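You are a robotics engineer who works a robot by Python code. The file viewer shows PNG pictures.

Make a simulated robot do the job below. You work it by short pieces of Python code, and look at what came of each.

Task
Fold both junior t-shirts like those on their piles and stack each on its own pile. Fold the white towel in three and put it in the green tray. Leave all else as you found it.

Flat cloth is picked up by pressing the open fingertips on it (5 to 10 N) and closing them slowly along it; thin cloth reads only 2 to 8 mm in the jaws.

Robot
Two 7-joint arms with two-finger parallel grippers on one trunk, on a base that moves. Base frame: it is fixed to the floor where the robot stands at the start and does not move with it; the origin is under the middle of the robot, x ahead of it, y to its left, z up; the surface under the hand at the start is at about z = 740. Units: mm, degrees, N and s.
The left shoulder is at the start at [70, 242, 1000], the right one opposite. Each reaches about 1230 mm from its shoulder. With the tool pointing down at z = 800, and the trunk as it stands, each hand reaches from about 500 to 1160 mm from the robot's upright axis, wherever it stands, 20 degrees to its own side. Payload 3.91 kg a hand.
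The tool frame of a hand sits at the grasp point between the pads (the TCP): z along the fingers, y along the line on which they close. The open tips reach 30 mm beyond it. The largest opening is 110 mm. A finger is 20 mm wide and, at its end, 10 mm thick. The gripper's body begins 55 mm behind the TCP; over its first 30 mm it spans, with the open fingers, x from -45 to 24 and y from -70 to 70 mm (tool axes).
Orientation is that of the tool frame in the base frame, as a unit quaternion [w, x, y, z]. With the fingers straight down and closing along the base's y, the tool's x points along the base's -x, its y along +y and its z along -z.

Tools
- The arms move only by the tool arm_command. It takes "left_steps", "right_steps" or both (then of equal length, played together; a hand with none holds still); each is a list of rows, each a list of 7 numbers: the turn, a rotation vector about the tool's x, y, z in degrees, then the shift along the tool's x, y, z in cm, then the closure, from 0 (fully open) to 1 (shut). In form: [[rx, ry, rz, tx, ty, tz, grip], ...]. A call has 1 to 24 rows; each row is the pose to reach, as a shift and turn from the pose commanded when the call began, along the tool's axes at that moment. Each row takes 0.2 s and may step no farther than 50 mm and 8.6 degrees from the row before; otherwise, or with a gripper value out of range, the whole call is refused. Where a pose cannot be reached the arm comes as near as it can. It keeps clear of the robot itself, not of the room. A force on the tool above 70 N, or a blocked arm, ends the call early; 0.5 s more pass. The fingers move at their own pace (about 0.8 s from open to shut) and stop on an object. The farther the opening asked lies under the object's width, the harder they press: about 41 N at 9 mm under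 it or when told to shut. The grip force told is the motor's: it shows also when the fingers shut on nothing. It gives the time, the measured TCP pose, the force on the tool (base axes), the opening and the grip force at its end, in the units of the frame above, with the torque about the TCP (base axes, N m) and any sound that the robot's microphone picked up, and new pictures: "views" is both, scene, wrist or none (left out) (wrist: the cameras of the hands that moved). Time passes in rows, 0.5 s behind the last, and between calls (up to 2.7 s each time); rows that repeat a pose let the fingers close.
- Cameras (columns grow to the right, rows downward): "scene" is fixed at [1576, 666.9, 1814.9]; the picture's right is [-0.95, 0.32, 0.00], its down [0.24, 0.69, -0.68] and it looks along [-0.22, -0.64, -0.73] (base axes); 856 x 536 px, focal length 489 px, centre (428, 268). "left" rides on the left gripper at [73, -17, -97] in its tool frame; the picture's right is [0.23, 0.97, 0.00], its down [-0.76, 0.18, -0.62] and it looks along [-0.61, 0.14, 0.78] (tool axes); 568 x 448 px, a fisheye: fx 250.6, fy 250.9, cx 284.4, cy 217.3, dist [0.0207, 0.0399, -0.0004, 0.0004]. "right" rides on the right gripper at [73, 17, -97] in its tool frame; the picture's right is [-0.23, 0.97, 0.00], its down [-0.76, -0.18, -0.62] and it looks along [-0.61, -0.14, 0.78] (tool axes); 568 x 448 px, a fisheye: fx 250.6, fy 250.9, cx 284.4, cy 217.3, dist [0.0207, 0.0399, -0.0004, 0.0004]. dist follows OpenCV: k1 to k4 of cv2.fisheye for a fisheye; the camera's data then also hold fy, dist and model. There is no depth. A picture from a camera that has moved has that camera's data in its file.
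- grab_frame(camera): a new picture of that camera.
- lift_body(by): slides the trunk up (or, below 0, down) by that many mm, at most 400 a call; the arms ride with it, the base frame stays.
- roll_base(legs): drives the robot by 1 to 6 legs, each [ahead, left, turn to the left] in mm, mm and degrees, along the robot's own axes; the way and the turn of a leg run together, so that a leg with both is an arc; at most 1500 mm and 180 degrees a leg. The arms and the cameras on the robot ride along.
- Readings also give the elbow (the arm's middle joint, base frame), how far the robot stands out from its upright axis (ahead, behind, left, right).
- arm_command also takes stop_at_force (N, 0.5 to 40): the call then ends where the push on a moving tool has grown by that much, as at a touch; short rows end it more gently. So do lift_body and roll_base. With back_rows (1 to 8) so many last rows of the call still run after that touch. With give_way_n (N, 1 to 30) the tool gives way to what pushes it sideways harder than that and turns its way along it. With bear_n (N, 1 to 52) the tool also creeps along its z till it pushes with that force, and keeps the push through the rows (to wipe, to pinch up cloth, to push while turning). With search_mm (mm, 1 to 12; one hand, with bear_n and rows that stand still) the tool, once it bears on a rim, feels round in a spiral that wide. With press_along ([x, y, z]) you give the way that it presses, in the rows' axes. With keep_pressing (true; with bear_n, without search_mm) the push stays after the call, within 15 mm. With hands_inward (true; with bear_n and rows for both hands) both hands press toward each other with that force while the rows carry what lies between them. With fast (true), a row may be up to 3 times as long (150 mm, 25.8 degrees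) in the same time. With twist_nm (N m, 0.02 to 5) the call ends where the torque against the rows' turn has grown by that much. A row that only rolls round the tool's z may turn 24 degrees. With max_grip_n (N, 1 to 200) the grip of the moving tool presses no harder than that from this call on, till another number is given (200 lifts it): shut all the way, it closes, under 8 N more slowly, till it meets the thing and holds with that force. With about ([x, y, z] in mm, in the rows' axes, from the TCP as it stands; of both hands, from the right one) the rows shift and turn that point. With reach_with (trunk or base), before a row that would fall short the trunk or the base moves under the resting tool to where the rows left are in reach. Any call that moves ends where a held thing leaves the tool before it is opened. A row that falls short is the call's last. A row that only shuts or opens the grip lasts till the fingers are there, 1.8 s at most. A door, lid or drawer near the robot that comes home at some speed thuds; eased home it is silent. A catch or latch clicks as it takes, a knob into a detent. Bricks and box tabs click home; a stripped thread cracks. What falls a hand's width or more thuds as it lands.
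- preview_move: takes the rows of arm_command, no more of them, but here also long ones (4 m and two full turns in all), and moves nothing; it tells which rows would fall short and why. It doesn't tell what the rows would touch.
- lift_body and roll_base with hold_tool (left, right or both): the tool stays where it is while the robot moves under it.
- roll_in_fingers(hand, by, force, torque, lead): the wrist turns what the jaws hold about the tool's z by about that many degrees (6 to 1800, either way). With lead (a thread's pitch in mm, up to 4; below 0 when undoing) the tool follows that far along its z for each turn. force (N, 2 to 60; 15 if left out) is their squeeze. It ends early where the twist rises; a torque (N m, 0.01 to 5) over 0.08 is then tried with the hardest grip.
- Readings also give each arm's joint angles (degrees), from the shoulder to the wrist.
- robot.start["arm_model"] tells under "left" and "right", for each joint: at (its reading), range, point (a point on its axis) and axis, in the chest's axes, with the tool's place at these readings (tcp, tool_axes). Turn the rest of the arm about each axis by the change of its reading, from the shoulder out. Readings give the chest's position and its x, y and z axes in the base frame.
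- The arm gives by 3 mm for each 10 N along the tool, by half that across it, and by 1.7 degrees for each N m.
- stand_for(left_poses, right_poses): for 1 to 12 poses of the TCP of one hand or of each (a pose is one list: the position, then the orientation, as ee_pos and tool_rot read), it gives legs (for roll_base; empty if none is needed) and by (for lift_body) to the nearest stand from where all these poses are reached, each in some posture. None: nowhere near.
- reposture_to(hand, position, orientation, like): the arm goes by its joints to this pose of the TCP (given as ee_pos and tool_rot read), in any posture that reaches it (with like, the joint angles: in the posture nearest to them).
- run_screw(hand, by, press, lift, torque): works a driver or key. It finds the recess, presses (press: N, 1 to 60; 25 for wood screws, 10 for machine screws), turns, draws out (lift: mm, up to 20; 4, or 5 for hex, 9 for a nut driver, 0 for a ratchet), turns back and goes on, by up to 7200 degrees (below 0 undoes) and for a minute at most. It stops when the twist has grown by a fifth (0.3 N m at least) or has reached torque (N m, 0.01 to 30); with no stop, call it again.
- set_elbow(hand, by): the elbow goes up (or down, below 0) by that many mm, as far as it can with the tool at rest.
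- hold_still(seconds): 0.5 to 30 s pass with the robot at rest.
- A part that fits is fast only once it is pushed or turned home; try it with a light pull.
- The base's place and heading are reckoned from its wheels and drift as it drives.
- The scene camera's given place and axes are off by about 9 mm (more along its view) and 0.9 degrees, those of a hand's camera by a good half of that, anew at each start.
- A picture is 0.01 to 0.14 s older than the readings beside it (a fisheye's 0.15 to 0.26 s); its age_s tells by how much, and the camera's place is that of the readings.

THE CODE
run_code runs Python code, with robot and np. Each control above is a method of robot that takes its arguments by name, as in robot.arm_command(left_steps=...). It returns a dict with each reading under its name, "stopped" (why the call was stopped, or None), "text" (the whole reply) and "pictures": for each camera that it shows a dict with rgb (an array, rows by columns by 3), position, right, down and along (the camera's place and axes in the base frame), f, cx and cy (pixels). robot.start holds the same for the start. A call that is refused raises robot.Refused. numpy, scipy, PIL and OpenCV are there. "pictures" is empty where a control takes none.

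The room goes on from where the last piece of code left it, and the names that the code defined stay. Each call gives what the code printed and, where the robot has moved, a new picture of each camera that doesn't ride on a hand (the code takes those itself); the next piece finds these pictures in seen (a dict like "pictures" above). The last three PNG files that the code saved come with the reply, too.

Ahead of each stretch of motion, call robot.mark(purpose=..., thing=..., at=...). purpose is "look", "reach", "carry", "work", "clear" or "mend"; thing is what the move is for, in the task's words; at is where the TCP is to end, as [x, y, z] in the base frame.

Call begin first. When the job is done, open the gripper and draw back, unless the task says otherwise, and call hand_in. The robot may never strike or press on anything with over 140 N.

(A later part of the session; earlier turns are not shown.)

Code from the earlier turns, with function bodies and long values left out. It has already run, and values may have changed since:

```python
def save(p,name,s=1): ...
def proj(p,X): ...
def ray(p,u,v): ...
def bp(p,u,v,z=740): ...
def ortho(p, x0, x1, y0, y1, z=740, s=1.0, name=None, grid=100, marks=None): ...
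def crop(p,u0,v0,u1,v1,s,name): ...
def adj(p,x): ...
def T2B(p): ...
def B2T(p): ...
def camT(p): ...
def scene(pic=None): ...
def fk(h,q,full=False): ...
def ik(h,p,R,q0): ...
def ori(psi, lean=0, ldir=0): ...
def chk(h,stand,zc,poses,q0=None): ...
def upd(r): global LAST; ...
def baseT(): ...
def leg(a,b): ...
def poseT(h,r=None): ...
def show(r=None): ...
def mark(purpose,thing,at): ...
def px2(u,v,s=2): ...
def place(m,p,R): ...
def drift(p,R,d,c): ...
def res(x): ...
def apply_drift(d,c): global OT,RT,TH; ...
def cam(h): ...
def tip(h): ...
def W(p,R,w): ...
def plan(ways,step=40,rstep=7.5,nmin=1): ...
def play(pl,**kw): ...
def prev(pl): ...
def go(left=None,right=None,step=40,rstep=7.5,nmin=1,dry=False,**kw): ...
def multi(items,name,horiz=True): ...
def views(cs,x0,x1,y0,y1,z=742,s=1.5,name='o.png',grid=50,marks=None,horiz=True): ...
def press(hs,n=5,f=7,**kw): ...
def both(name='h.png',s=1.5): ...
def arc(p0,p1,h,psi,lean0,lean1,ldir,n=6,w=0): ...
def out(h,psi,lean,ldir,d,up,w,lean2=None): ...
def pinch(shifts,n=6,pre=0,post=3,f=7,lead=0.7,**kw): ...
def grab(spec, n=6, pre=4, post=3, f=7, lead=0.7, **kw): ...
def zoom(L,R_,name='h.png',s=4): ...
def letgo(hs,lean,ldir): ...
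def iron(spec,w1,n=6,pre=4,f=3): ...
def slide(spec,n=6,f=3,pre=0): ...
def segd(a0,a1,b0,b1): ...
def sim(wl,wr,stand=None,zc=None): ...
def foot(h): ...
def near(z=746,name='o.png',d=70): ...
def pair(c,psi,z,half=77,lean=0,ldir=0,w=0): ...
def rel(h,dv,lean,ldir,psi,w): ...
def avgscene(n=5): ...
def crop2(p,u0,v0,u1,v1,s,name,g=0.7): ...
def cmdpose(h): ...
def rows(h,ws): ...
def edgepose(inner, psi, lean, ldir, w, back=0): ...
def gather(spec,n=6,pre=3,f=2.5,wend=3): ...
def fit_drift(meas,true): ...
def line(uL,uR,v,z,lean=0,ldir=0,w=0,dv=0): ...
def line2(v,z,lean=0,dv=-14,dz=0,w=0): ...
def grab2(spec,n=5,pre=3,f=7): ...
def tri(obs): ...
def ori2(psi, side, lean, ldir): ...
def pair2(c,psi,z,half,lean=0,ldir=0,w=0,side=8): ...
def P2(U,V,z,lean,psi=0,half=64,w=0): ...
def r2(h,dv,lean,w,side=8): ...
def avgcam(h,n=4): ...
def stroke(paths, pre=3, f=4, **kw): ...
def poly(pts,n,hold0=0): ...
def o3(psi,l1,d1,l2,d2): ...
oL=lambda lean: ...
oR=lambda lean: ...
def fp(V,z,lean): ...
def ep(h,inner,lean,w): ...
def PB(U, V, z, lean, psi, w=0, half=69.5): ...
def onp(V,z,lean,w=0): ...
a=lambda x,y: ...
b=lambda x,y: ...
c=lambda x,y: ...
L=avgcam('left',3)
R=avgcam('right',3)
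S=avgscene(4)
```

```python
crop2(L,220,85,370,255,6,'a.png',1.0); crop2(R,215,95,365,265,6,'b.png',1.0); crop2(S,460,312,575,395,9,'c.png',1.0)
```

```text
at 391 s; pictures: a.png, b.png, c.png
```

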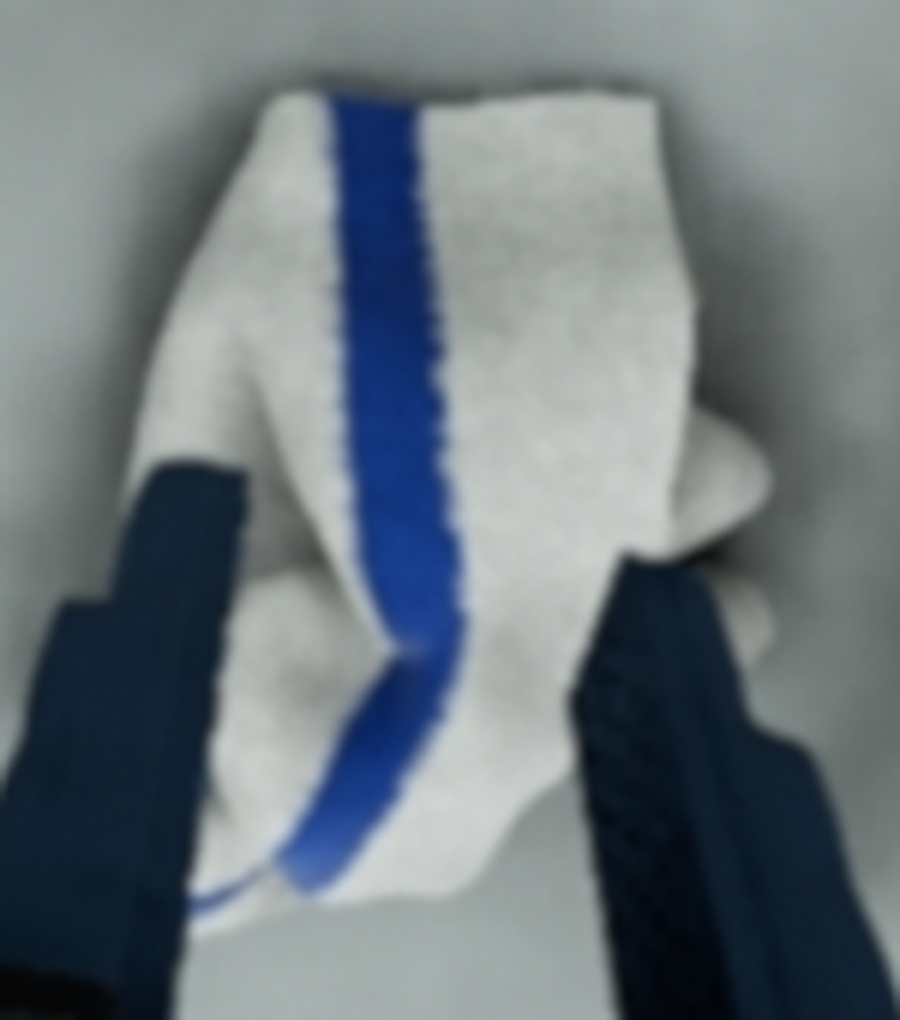

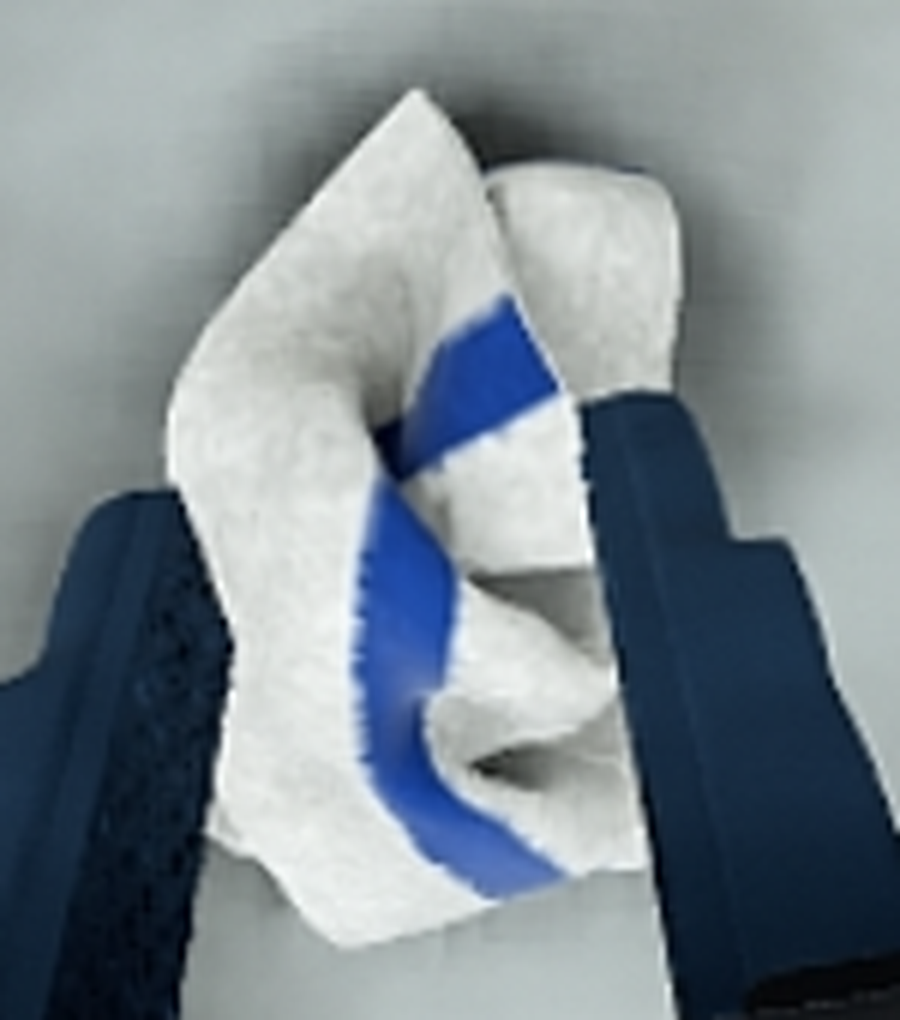

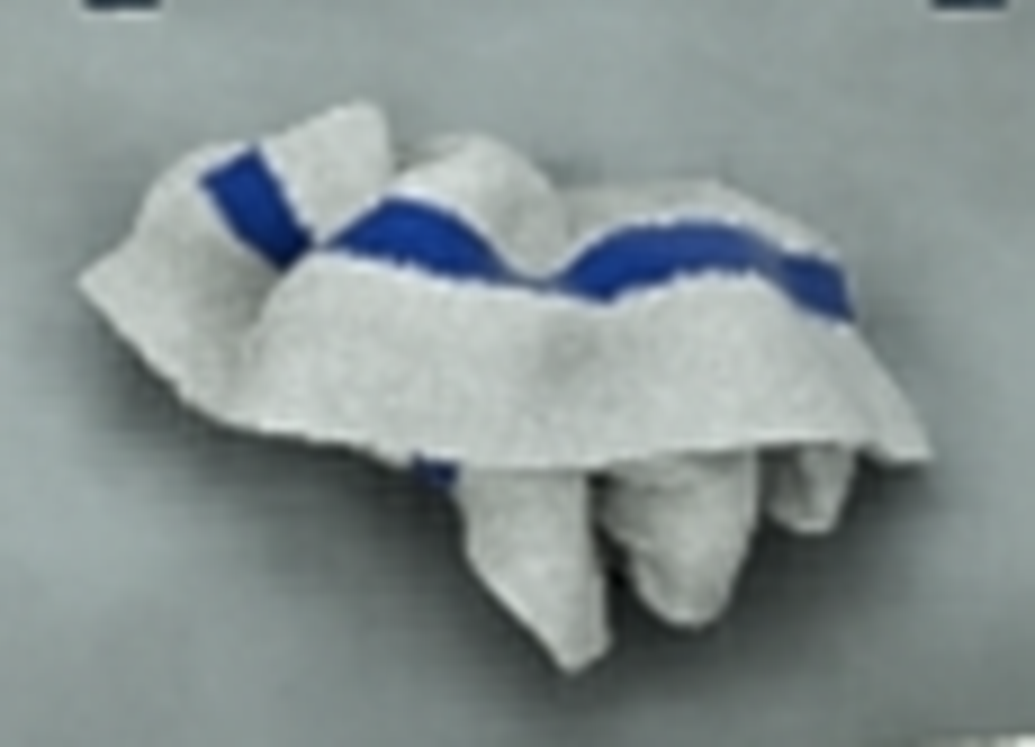

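```python
a=lambda x,y:(L,(220+x/6-.5,85+y/6-.5)); b=lambda x,y:(R,(215+x/6-.5,95+y/6-.5))
S2=dict(S); S2['position']=S['position']+[7,-11,0]   # scene camera moved into the hands' present frame
c=lambda x,y:(S2,(460+x/9-.5,312+y/9-.5))
for k,v in {'cornerL':[a(657,100),c(932,460)],'stripeL1':[a(420,105),c(853,320)],'stripeL2':[a(330,93),c(838,265)],
'cornerR':[b(417,88),c(80,280)],'stripeR1':[b(510,293),c(200,180)],'stripeR2':[b(560,390),c(255,148)],
'edge bend':[b(170,420),c(230,420),a(455,890)],'edge bend h':[b(170,420),a(455,890)],'notch':[a(405,655),c(540,280)],'bump':[a(770,480),c(695,628)],
'R low fold':[b(665,185),c(200,150)],'edgeL hi':[a(695,305),c(860,447)]}.items(): print(k,tri(v))
# pile corner check
views([S2,L,R],380,660,180,320,z=745,s=2,name='o.png',grid=20)
```

```text
cornerL (array([374., 526., 763.]), [1.4, 1.4])
stripeL1 (array([381., 480., 765.]), [0.0, 0.0])
stripeL2 (array([380., 463., 767.]), [0.3, 0.3])
cornerR (array([607., 440., 768.]), [7.1, 7.1])
stripeR1 (array([572., 434., 800.]), [7.6, 7.6])
stripeR2 (array([555., 431., 807.]), [6.9, 6.9])
edge bend (array([570., 506., 782.]), [3.7, 5.3, 4.5])
edge bend h (array([570., 510., 776.]), [1.1, 1.1])
notch (array([480., 485., 809.]), [1.6, 1.6])
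bump (array([454., 567., 761.]), [1.8, 1.8])
R low fold (array([566., 400., 764.]), [11.5, 11.5])
edgeL hi (array([405., 535., 792.]), [2.8, 2.8])
at 391 s; pictures: o.png
```

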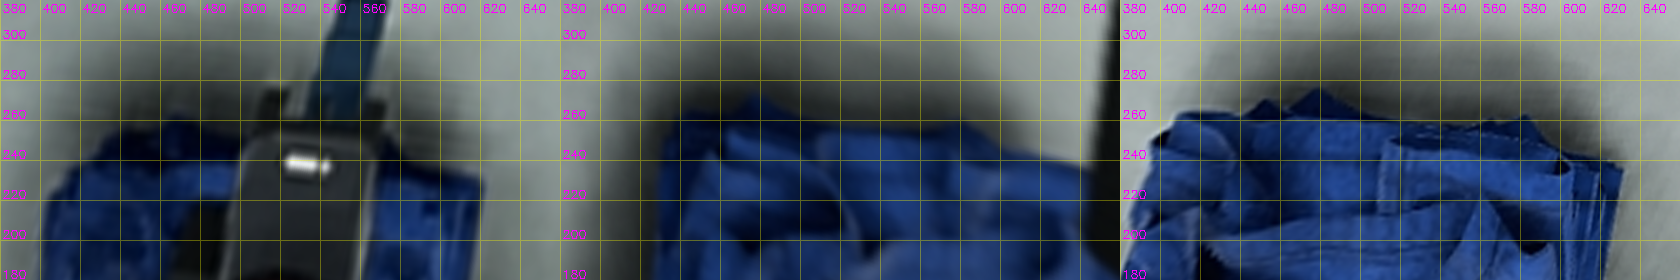

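```python
apply_drift([-16,3,0],(500,400))
L=avgcam('left',3); R=avgcam('right',3); S2=S
for k,v in {'cornerL':[a(657,100),c(932,460)],'cornerL h':[a(657,100),b(340,947)],'stripeL1':[a(420,105),c(853,320)],'stripeL2':[a(330,93),c(838,265)],
'cornerR':[b(417,88),c(80,280)],'stripeR1':[b(510,293),c(200,180)],'stripeR2':[b(560,390),c(255,148)],
'edge bend':[b(170,420),c(230,420),a(455,890)],'edge bend h':[b(170,420),a(455,890)],'notch':[a(405,655),c(540,280)],'bump':[a(770,480),c(695,628)],
'edgeL hi':[a(695,305),c(860,447)],'R mid side':[b(465,170),c(135,228)]}.items(): print(k,tri(v))
show()
```

```text
cornerL (array([361., 531., 751.]), [0.3, 0.3])
cornerL h (array([366., 544., 740.]), [11.1, 11.1])
stripeL1 (array([369., 483., 752.]), [0.6, 0.6])
stripeL2 (array([367., 465., 754.]), [0.7, 0.7])
cornerR (array([593., 444., 759.]), [2.5, 2.5])
stripeR1 (array([559., 439., 793.]), [2.7, 2.7])
stripeR2 (array([542., 436., 802.]), [1.9, 1.9])
edge bend (array([557., 511., 777.]), [3.2, 5.3, 3.4])
edge bend h (array([554., 513., 776.]), [1.1, 1.1])
notch (array([470., 489., 800.]), [1.2, 1.2])
bump (array([444., 573., 751.]), [1.2, 1.2])
edgeL hi (array([393., 541., 781.]), [2.0, 2.0])
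R mid side (array([578., 440., 775.]), [3.4, 3.4])
t 391.4 stopped None base [ 422.9 -430.    86.1] chest z 1151.1
  left [378.6 481.3 955.6] z [ 0. -0. -1.] fwd [ 0.99 -0.14  0.  ] F [-0.2, 0.5, -0.4] w 36.4 gf 0.1 q [ 92.  30. -93.  82.  92. -88. -42.] el [ -16.  158. 1170.]
  right [594.7 447.  955.9] z [-0.01 -0.   -1.  ] fwd [-0.99  0.14  0.01] F [-0.1, -0.1, 0.5] w 37.1 gf 0.0 q [  97.   31. -100.   86.   96.  -84.  -32.] el [ 949.   83. 1203.]
at 391 s; pictures: none, as the robot has not moved
```

```python
mark('reach','white towel',(368,520,825))
go(left=[W((367,520,800),ori2(2,6,0,0),42)],right=[W((588,457,810),ori2(185,6,0,0),52)],step=35); show()
L0,R0=L,R
L=avgcam('left',2); R=avgcam('right',2); both('h.png')
multi([((L,300,460,440,600),dict(z=753,s=5,grid=20,marks=foot('left'))),((R,500,660,380,540),dict(z=760,s=5,grid=20,marks=foot('right')))],'o.png')
```

```text
t 393.3 stopped None base [ 422.9 -430.    86.1] chest z 1147.4
  left [363.9 521.2 829.6] z [ 0.1   0.01 -0.99] fwd [0.99 0.03 0.1 ] F [0.1, 0.3, -0.5] w 40.2 gf 0.1 q [ 84.  29. -94.  74.  90. -78. -39.] el [  -9.  159. 1097.]
  right [591.6 458.2 839. ] z [-0.1 -0.  -1. ] fwd [-0.99 -0.09  0.1 ] F [0.0, 0.1, 0.3] w 52.1 gf 0.0 q [  89.   31. -101.   82.   94.  -75.  -48.] el [ 946.   89. 1134.]
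at 393 s; pictures: scene, h.png, o.png
```

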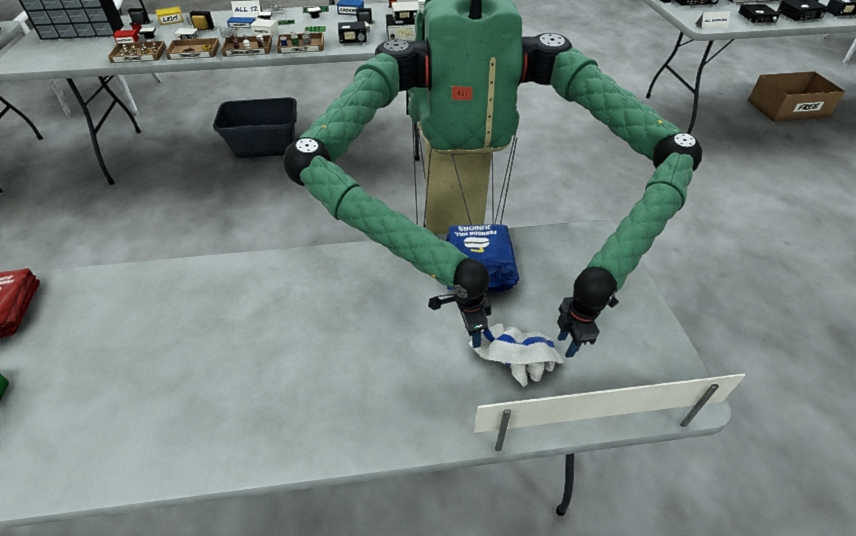

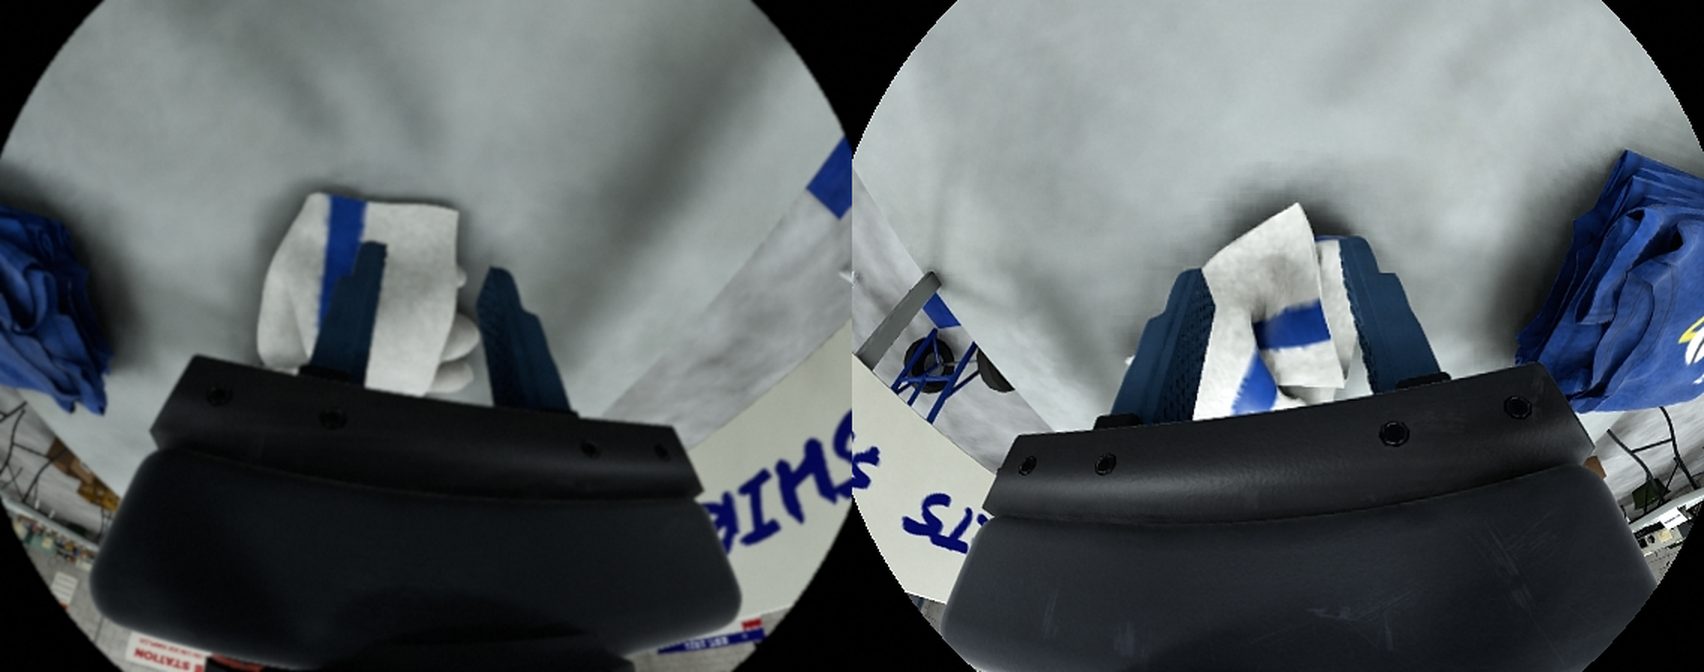

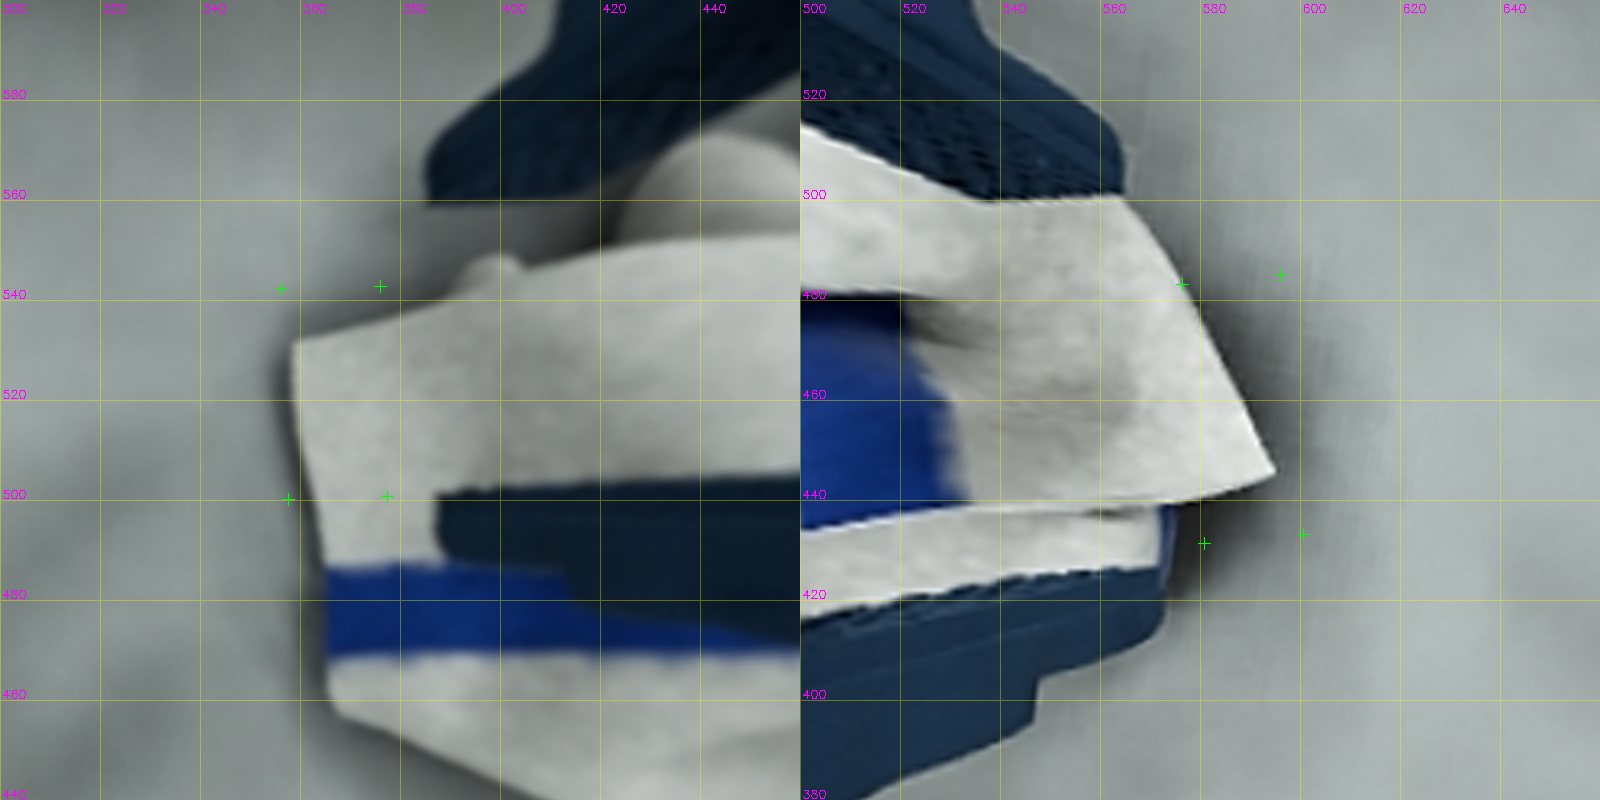

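```python
a0=lambda x,y:(L0,(220+x/6-.5,85+y/6-.5)); b0=lambda x,y:(R0,(215+x/6-.5,95+y/6-.5))
pl=lambda U,V:(L,tuple(proj(L,[U,V,753.]))); pr=lambda U,V:(R,tuple(proj(R,[U,V,760.])))
print('cornerL',tri([a0(657,100),pl(358.5,531.5)]),tri([a0(657,100),pl(358.5,531.5),c(932,460)]))
print('stripeL',tri([a0(420,105),pl(365,487)]))
print('cornerR',tri([b0(417,88),pr(595,445.5)]),tri([b0(417,88),pr(595,445.5),c(80,280)]))
print('stripeR',tri([b0(510,293),pr(534,439.5)]))
print('low fold at side edge',tri([b0(490,172),pr(573,439)]))
crop2(R,250,120,350,200,10,'b.png',0.8)
```

```text
cornerL (array([363., 533., 743.]), [0.5, 0.5]) (array([361., 531., 751.]), [0.9, 1.2, 0.4])
stripeL (array([371., 485., 740.]), [1.1, 1.1])
cornerR (array([596., 445., 761.]), [0.7, 0.7]) (array([593., 445., 759.]), [2.1, 1.1, 2.9])
stripeR (array([561., 440., 792.]), [0.9, 0.9])
low fold at side edge (array([575., 438., 763.]), [1.3, 1.3])
at 393 s; pictures: b.png
```

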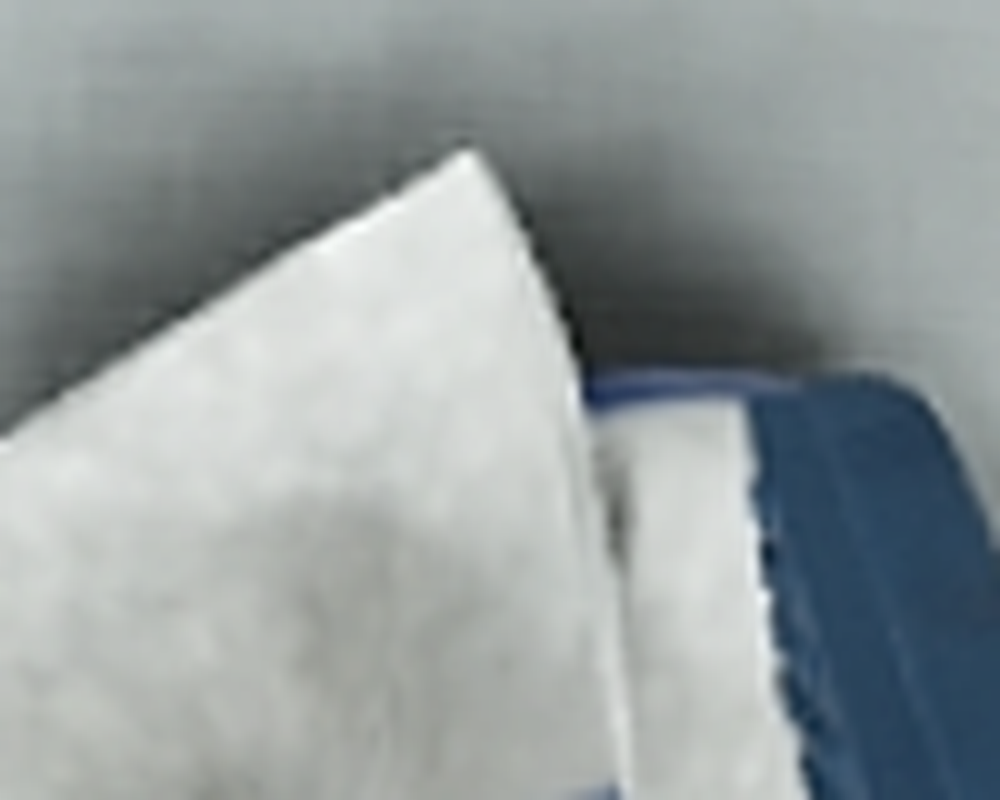

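```python
mark('reach','white towel',(370,521,778))
oRt=ori2(185,5,0,0); oLt=ori2(2,3,0,0)
go(left=[W((372,521,785),oLt,40),W((373,521,778),oLt,38),W((373,521,772),oLt,38),W((373,521,760),oLt,38),W((373,521,747),oLt,38)],
   right=[W((587,458,778),oRt,52),W((586.5,458,752),oRt,52),W((585.5,457,752),oRt,30),W((584,456,752),oRt,8),W((583,455,752),oRt,0)],step=20)
grab2({'left':(0,-16)},n=4,pre=3,f=6); show()
L,R=both('h.png'); zoom(L,R,'z.png')
```

```text
t 397.4 stopped None base [ 422.9 -430.    86.1] chest z 1146.6
  left [370.5 505.7 773. ] z [ 0.05 -0.   -1.  ] fwd [1.   0.04 0.05] F [0.0, 1.2, 6.3] w 3.8 gf 41.6 q [ 82.  28. -95.  74.  87. -76. -37.] el [1.000e+00 1.590e+02 1.072e+03]
  right [586.  454.6 782.6] z [-0.09 -0.01 -1.  ] fwd [-0.99 -0.09  0.09] F [-0.4, 0.0, 0.4] w 2.4 gf 40.7 q [  86.   29. -102.   80.   93.  -72.  -49.] el [ 935.   93. 1107.]
at 397 s; pictures: scene, h.png, z.png
```

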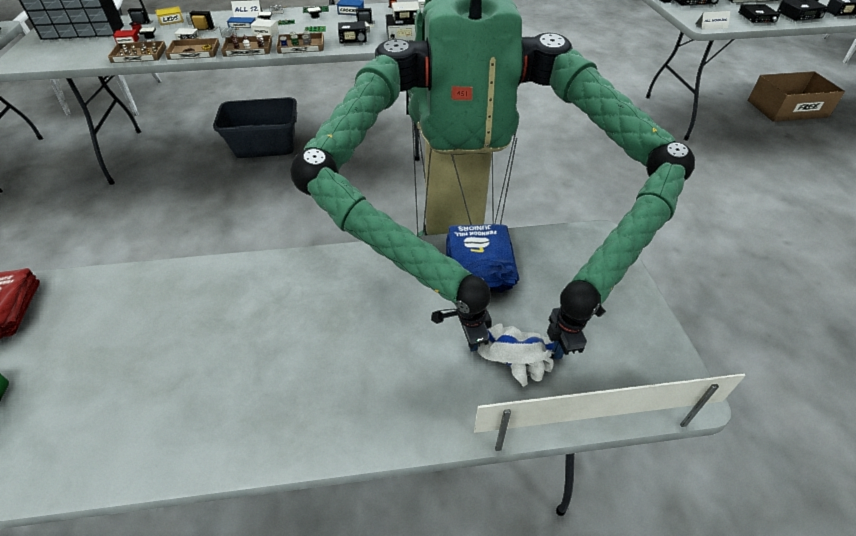

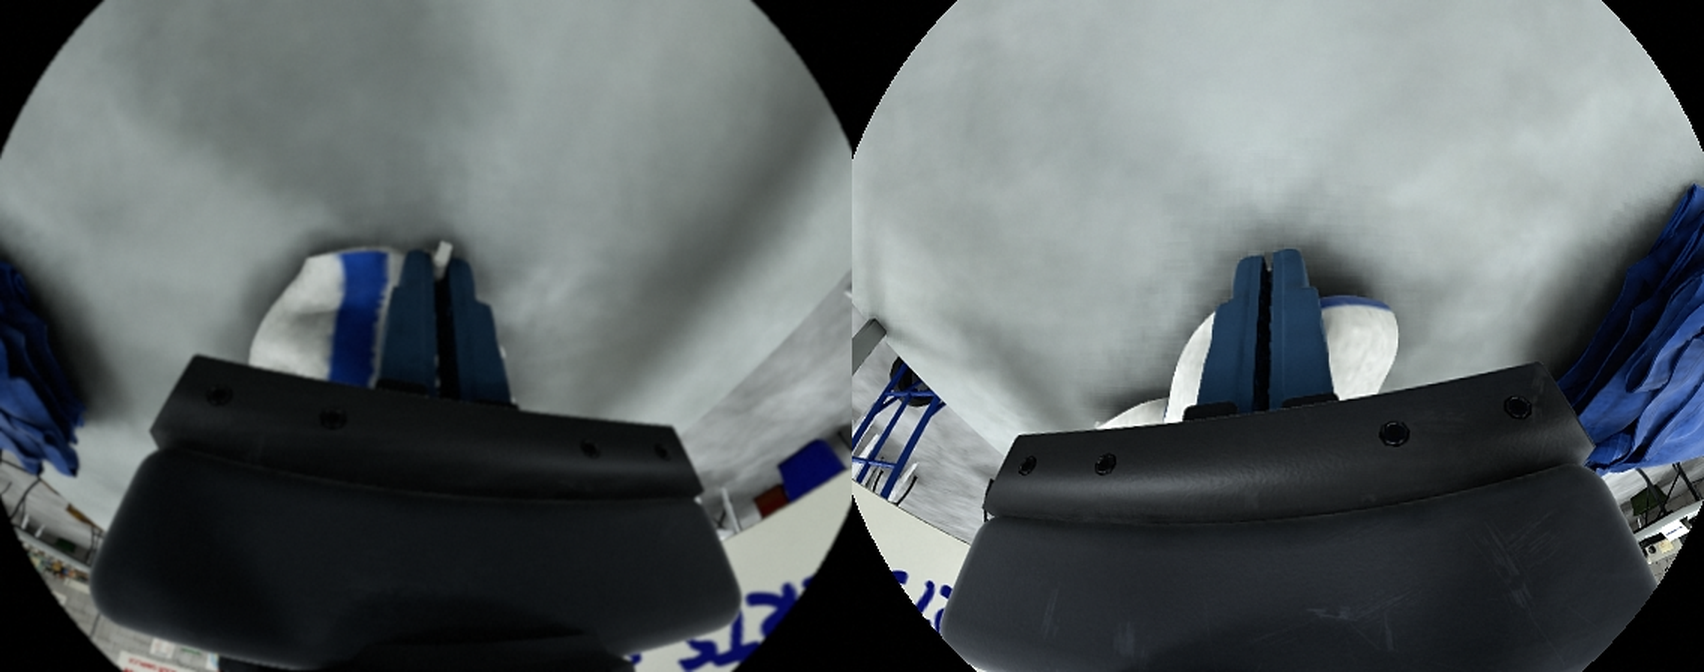

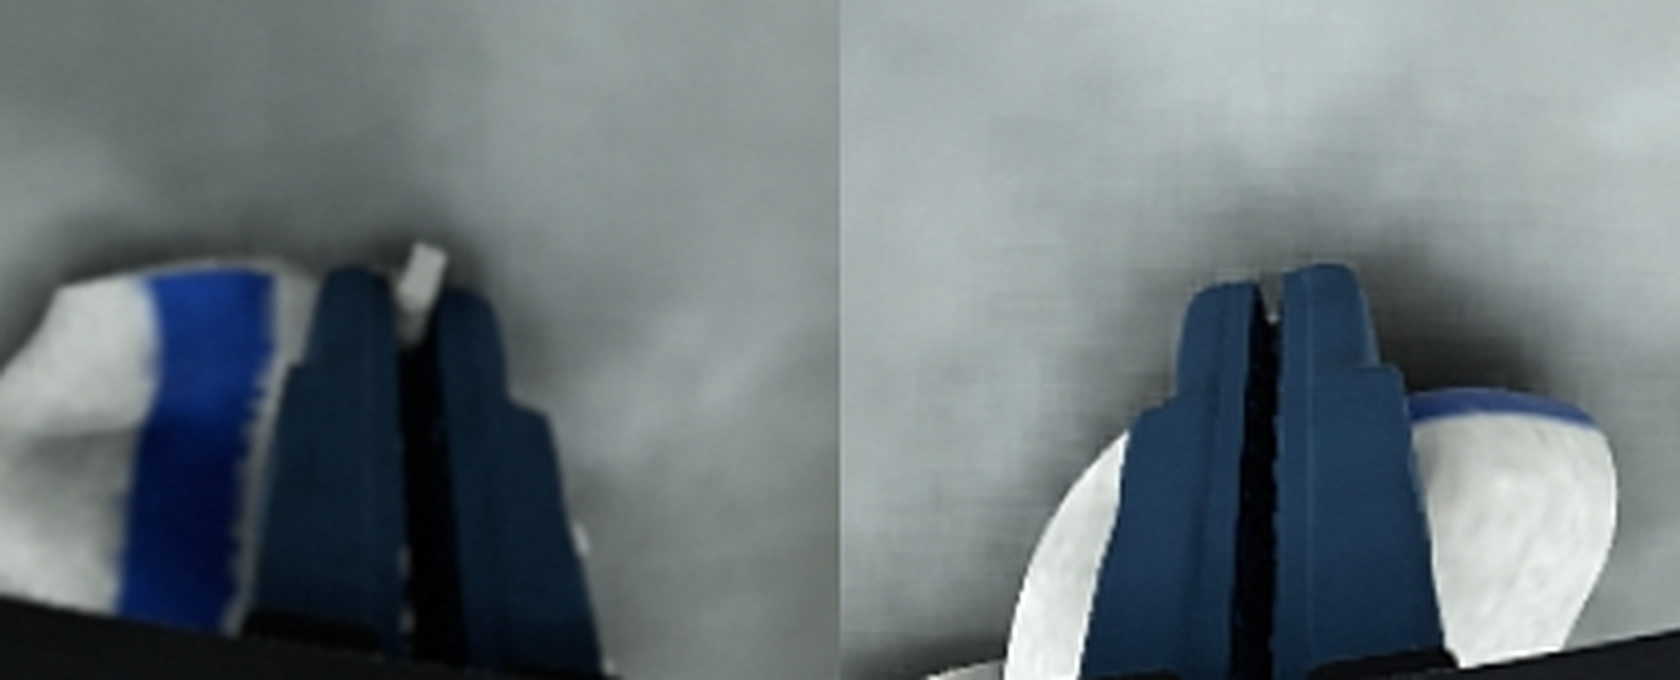

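```python
def PT(U,V,z,half,psi=0,lean=0,w=0,side=5): return pair2((U,V),psi,z,half,lean,psi-90,w,side=side)   # lean>0: back end toward the robot
mark('work','white towel',(365,475,1320))
wl=[W((371,502,800),oLt,0),W((364,490,880),ori2(-2,5,0,0),0),PT(490,462,1080,128,-4,8)[0]]
wr=[W((586,455,805),oRt,0),W((604,455,880),ori2(180,5,0,0),0),PT(490,462,1080,128,-4,8)[1]]
go(left=wl,right=wr,step=35); show()
upd(robot.lift_body(by=220)); show()
S=avgscene(4); L,R=both('h.png')
```

```text
t 400.6 stopped None base [ 422.9 -430.    86.1] chest z 1147.2
  left [ 360.9  463.7 1108.4] z [ 0.09  0.13 -0.99] fwd [ 0.99 -0.08  0.08] F [-0.3, 0.3, -0.9] w 3.8 gf 40.7 q [100.  34. -87.  88.  94. -90. -37.] el [ -58.  133. 1228.]
  right [ 619.8  447.5 1109. ] z [-0.07  0.15 -0.99] fwd [-0.99  0.06  0.08] F [-0.4, -0.1, -0.2] w 2.4 gf 40.8 q [105.  36. -95.  88.  98. -85. -37.] el [ 982.   49. 1264.]
t 403.9 stopped None base [ 422.9 -430.    86.1] chest z 1366.9
  left [ 360.8  465.2 1327.3] z [ 0.1   0.14 -0.99] fwd [ 0.99 -0.08  0.08] F [-0.2, 0.4, -0.7] w 3.8 gf 41.1 q [100.  35. -87.  88.  94. -89. -36.] el [ -60.  132. 1448.]
  right [ 619.9  448.4 1328.1] z [-0.07  0.15 -0.99] fwd [-0.99  0.06  0.08] F [-0.2, 0.0, 0.2] w 2.4 gf 40.7 q [105.  36. -95.  88.  98. -85. -37.] el [ 983.   48. 1484.]
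at 405 s; pictures: scene, h.png
```

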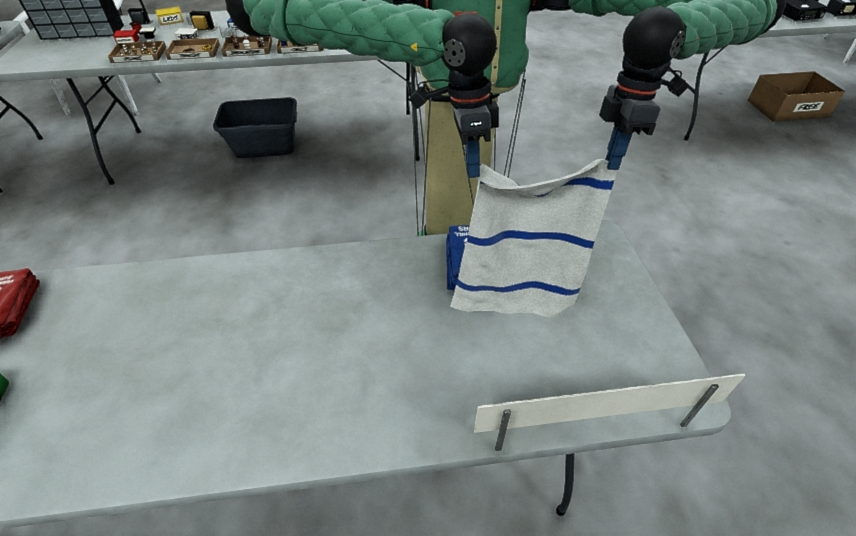

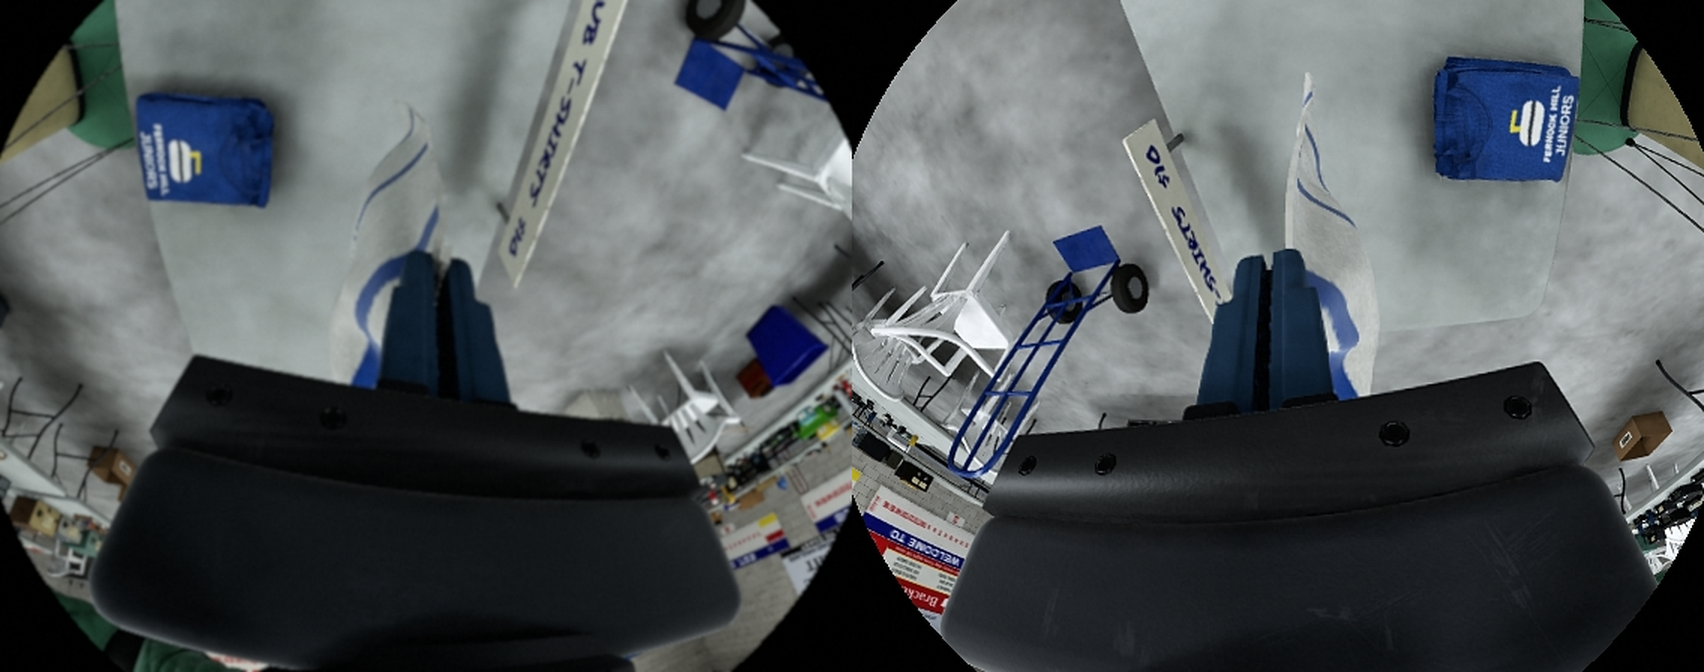

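```python
L=avgcam('left',3); R=avgcam('right',3); S=avgscene(6)
crop2(S,435,140,635,330,5,'c.png',1.0); crop2(L,200,50,330,200,6,'a.png',1); crop2(R,260,30,390,180,6,'b.png',1)
```

```text
at 406 s; pictures: c.png, a.png, b.png
```

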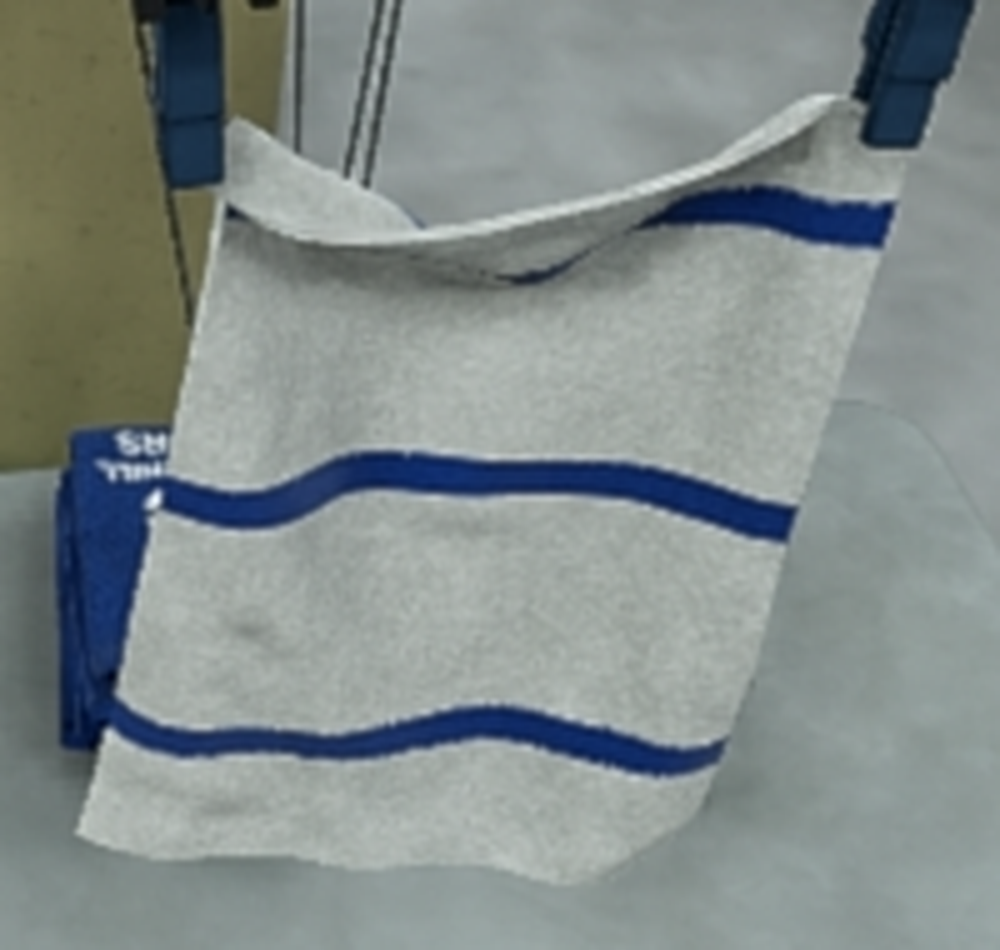

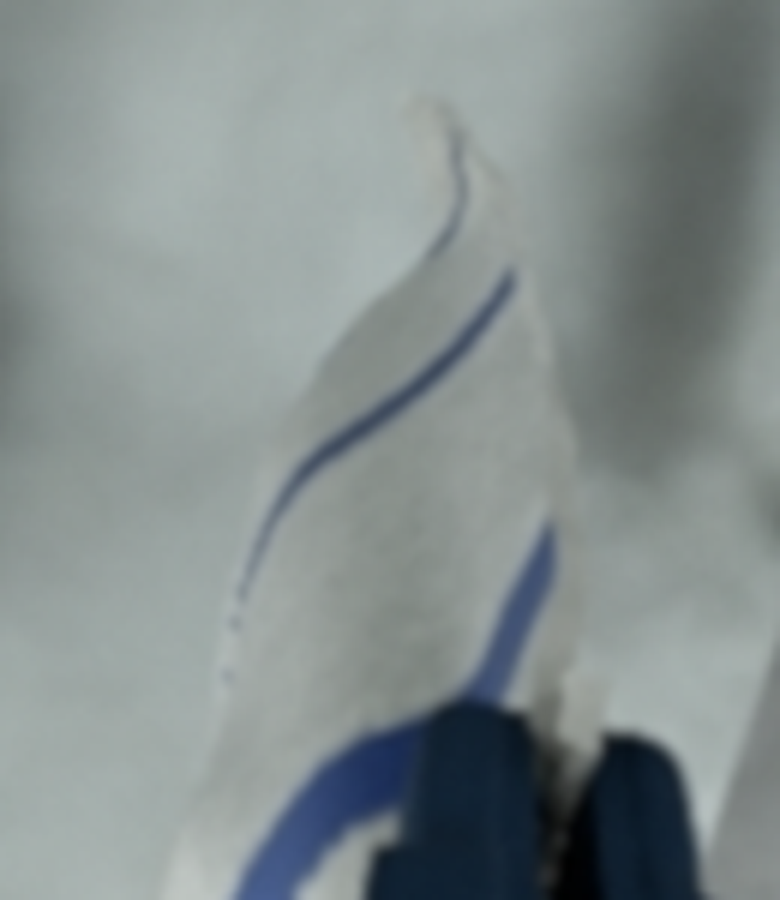

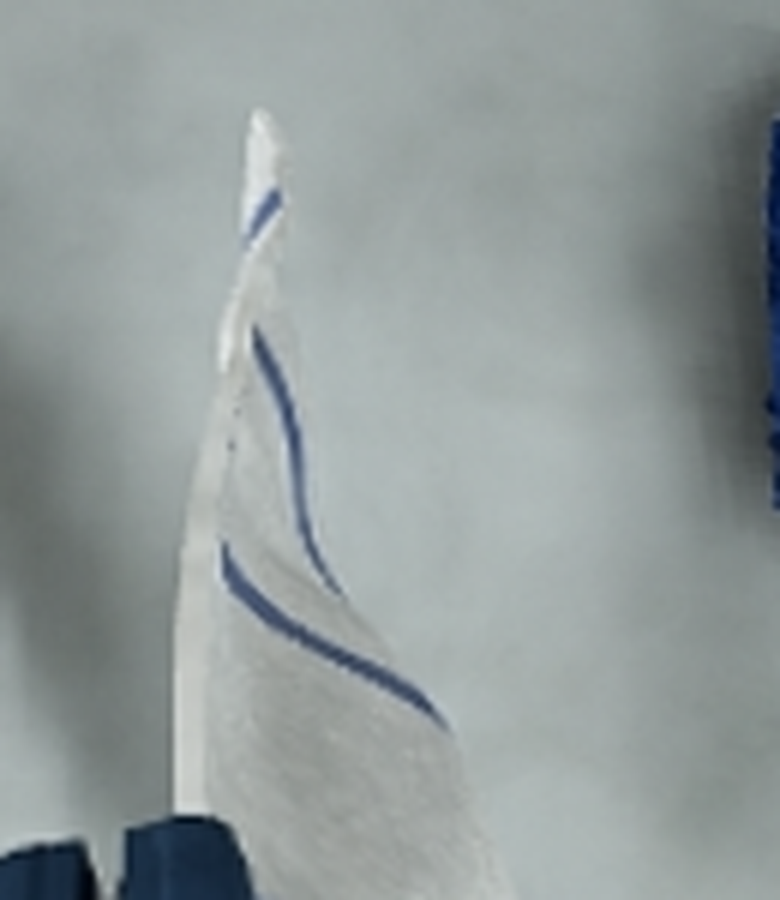

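```python
a=lambda x,y:(L,(200+x/6-.5,50+y/6-.5)); b=lambda x,y:(R,(260+x/6-.5,30+y/6-.5)); c=lambda x,y:(S,(435+x/5-.5,140+y/5-.5))
for k,v in {'botL':[a(410,100),c(700,815)],'botR':[b(260,108),c(77,833)],'s3L':[a(457,135),c(722,752)],'s3R':[b(278,195),c(110,712)],'s2L':[a(513,272),c(793,525)],'s2R':[b(253,330),c(165,495)],'s1L':[a(550,525),c(888,225)],'s1R':[b(225,550),c(225,210)]}.items(): print(k,tri(v))
print(tip('left'),tip('right'))
```

```text
botL (array([361., 483., 938.]), [4.5, 4.5])
botR (array([650., 453., 932.]), [2.6, 2.6])
s3L (array([362., 491., 990.]), [1.4, 1.4])
s3R (array([ 635.,  448., 1009.]), [1.4, 1.4])
s2L (array([ 361.,  488., 1128.]), [0.4, 0.4])
s2R (array([ 624.,  448., 1138.]), [8.0, 8.0])
s1L (array([ 350.,  471., 1266.]), [2.6, 2.6])
s1R (array([ 619.,  440., 1269.]), [20.2, 20.2])
[ 363.66358512  469.28170668 1297.71437873] [ 617.63442786  452.83849853 1298.51330949]
at 406 s; pictures: none, as the robot has not moved
```

```python
mark('carry','white towel',(1530,470,1328))
upd(robot.roll_base(legs=[leg(baseT(),(1650,-430,90))])); show()
S=avgscene(4); L,R=both('h.png'); views([S,L,R],1600,2200,0,720,z=790,s=0.95,name='o.png')
```

```text
t 413.4 stopped None base [1632.  -419.    89.6] chest z 1366.9
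  left [1515.   469.5 1328.6] z [ 0.09  0.14 -0.99] fwd [ 1.   -0.03  0.08] F [-0.3, 0.5, -0.9] w 3.8 gf 41.1 q [100.  35. -87.  88.  94. -89. -36.] el [1116.  112. 1449.]
  right [1774.5  469.  1329.3] z [-0.08  0.14 -0.99] fwd [-1.    0.    0.08] F [-0.1, 0.2, 0.1] w 2.4 gf 41.3 q [105.  36. -95.  89.  98. -85. -37.] el [2163.   93. 1485.]
at 414 s; pictures: scene, h.png, o.png
```

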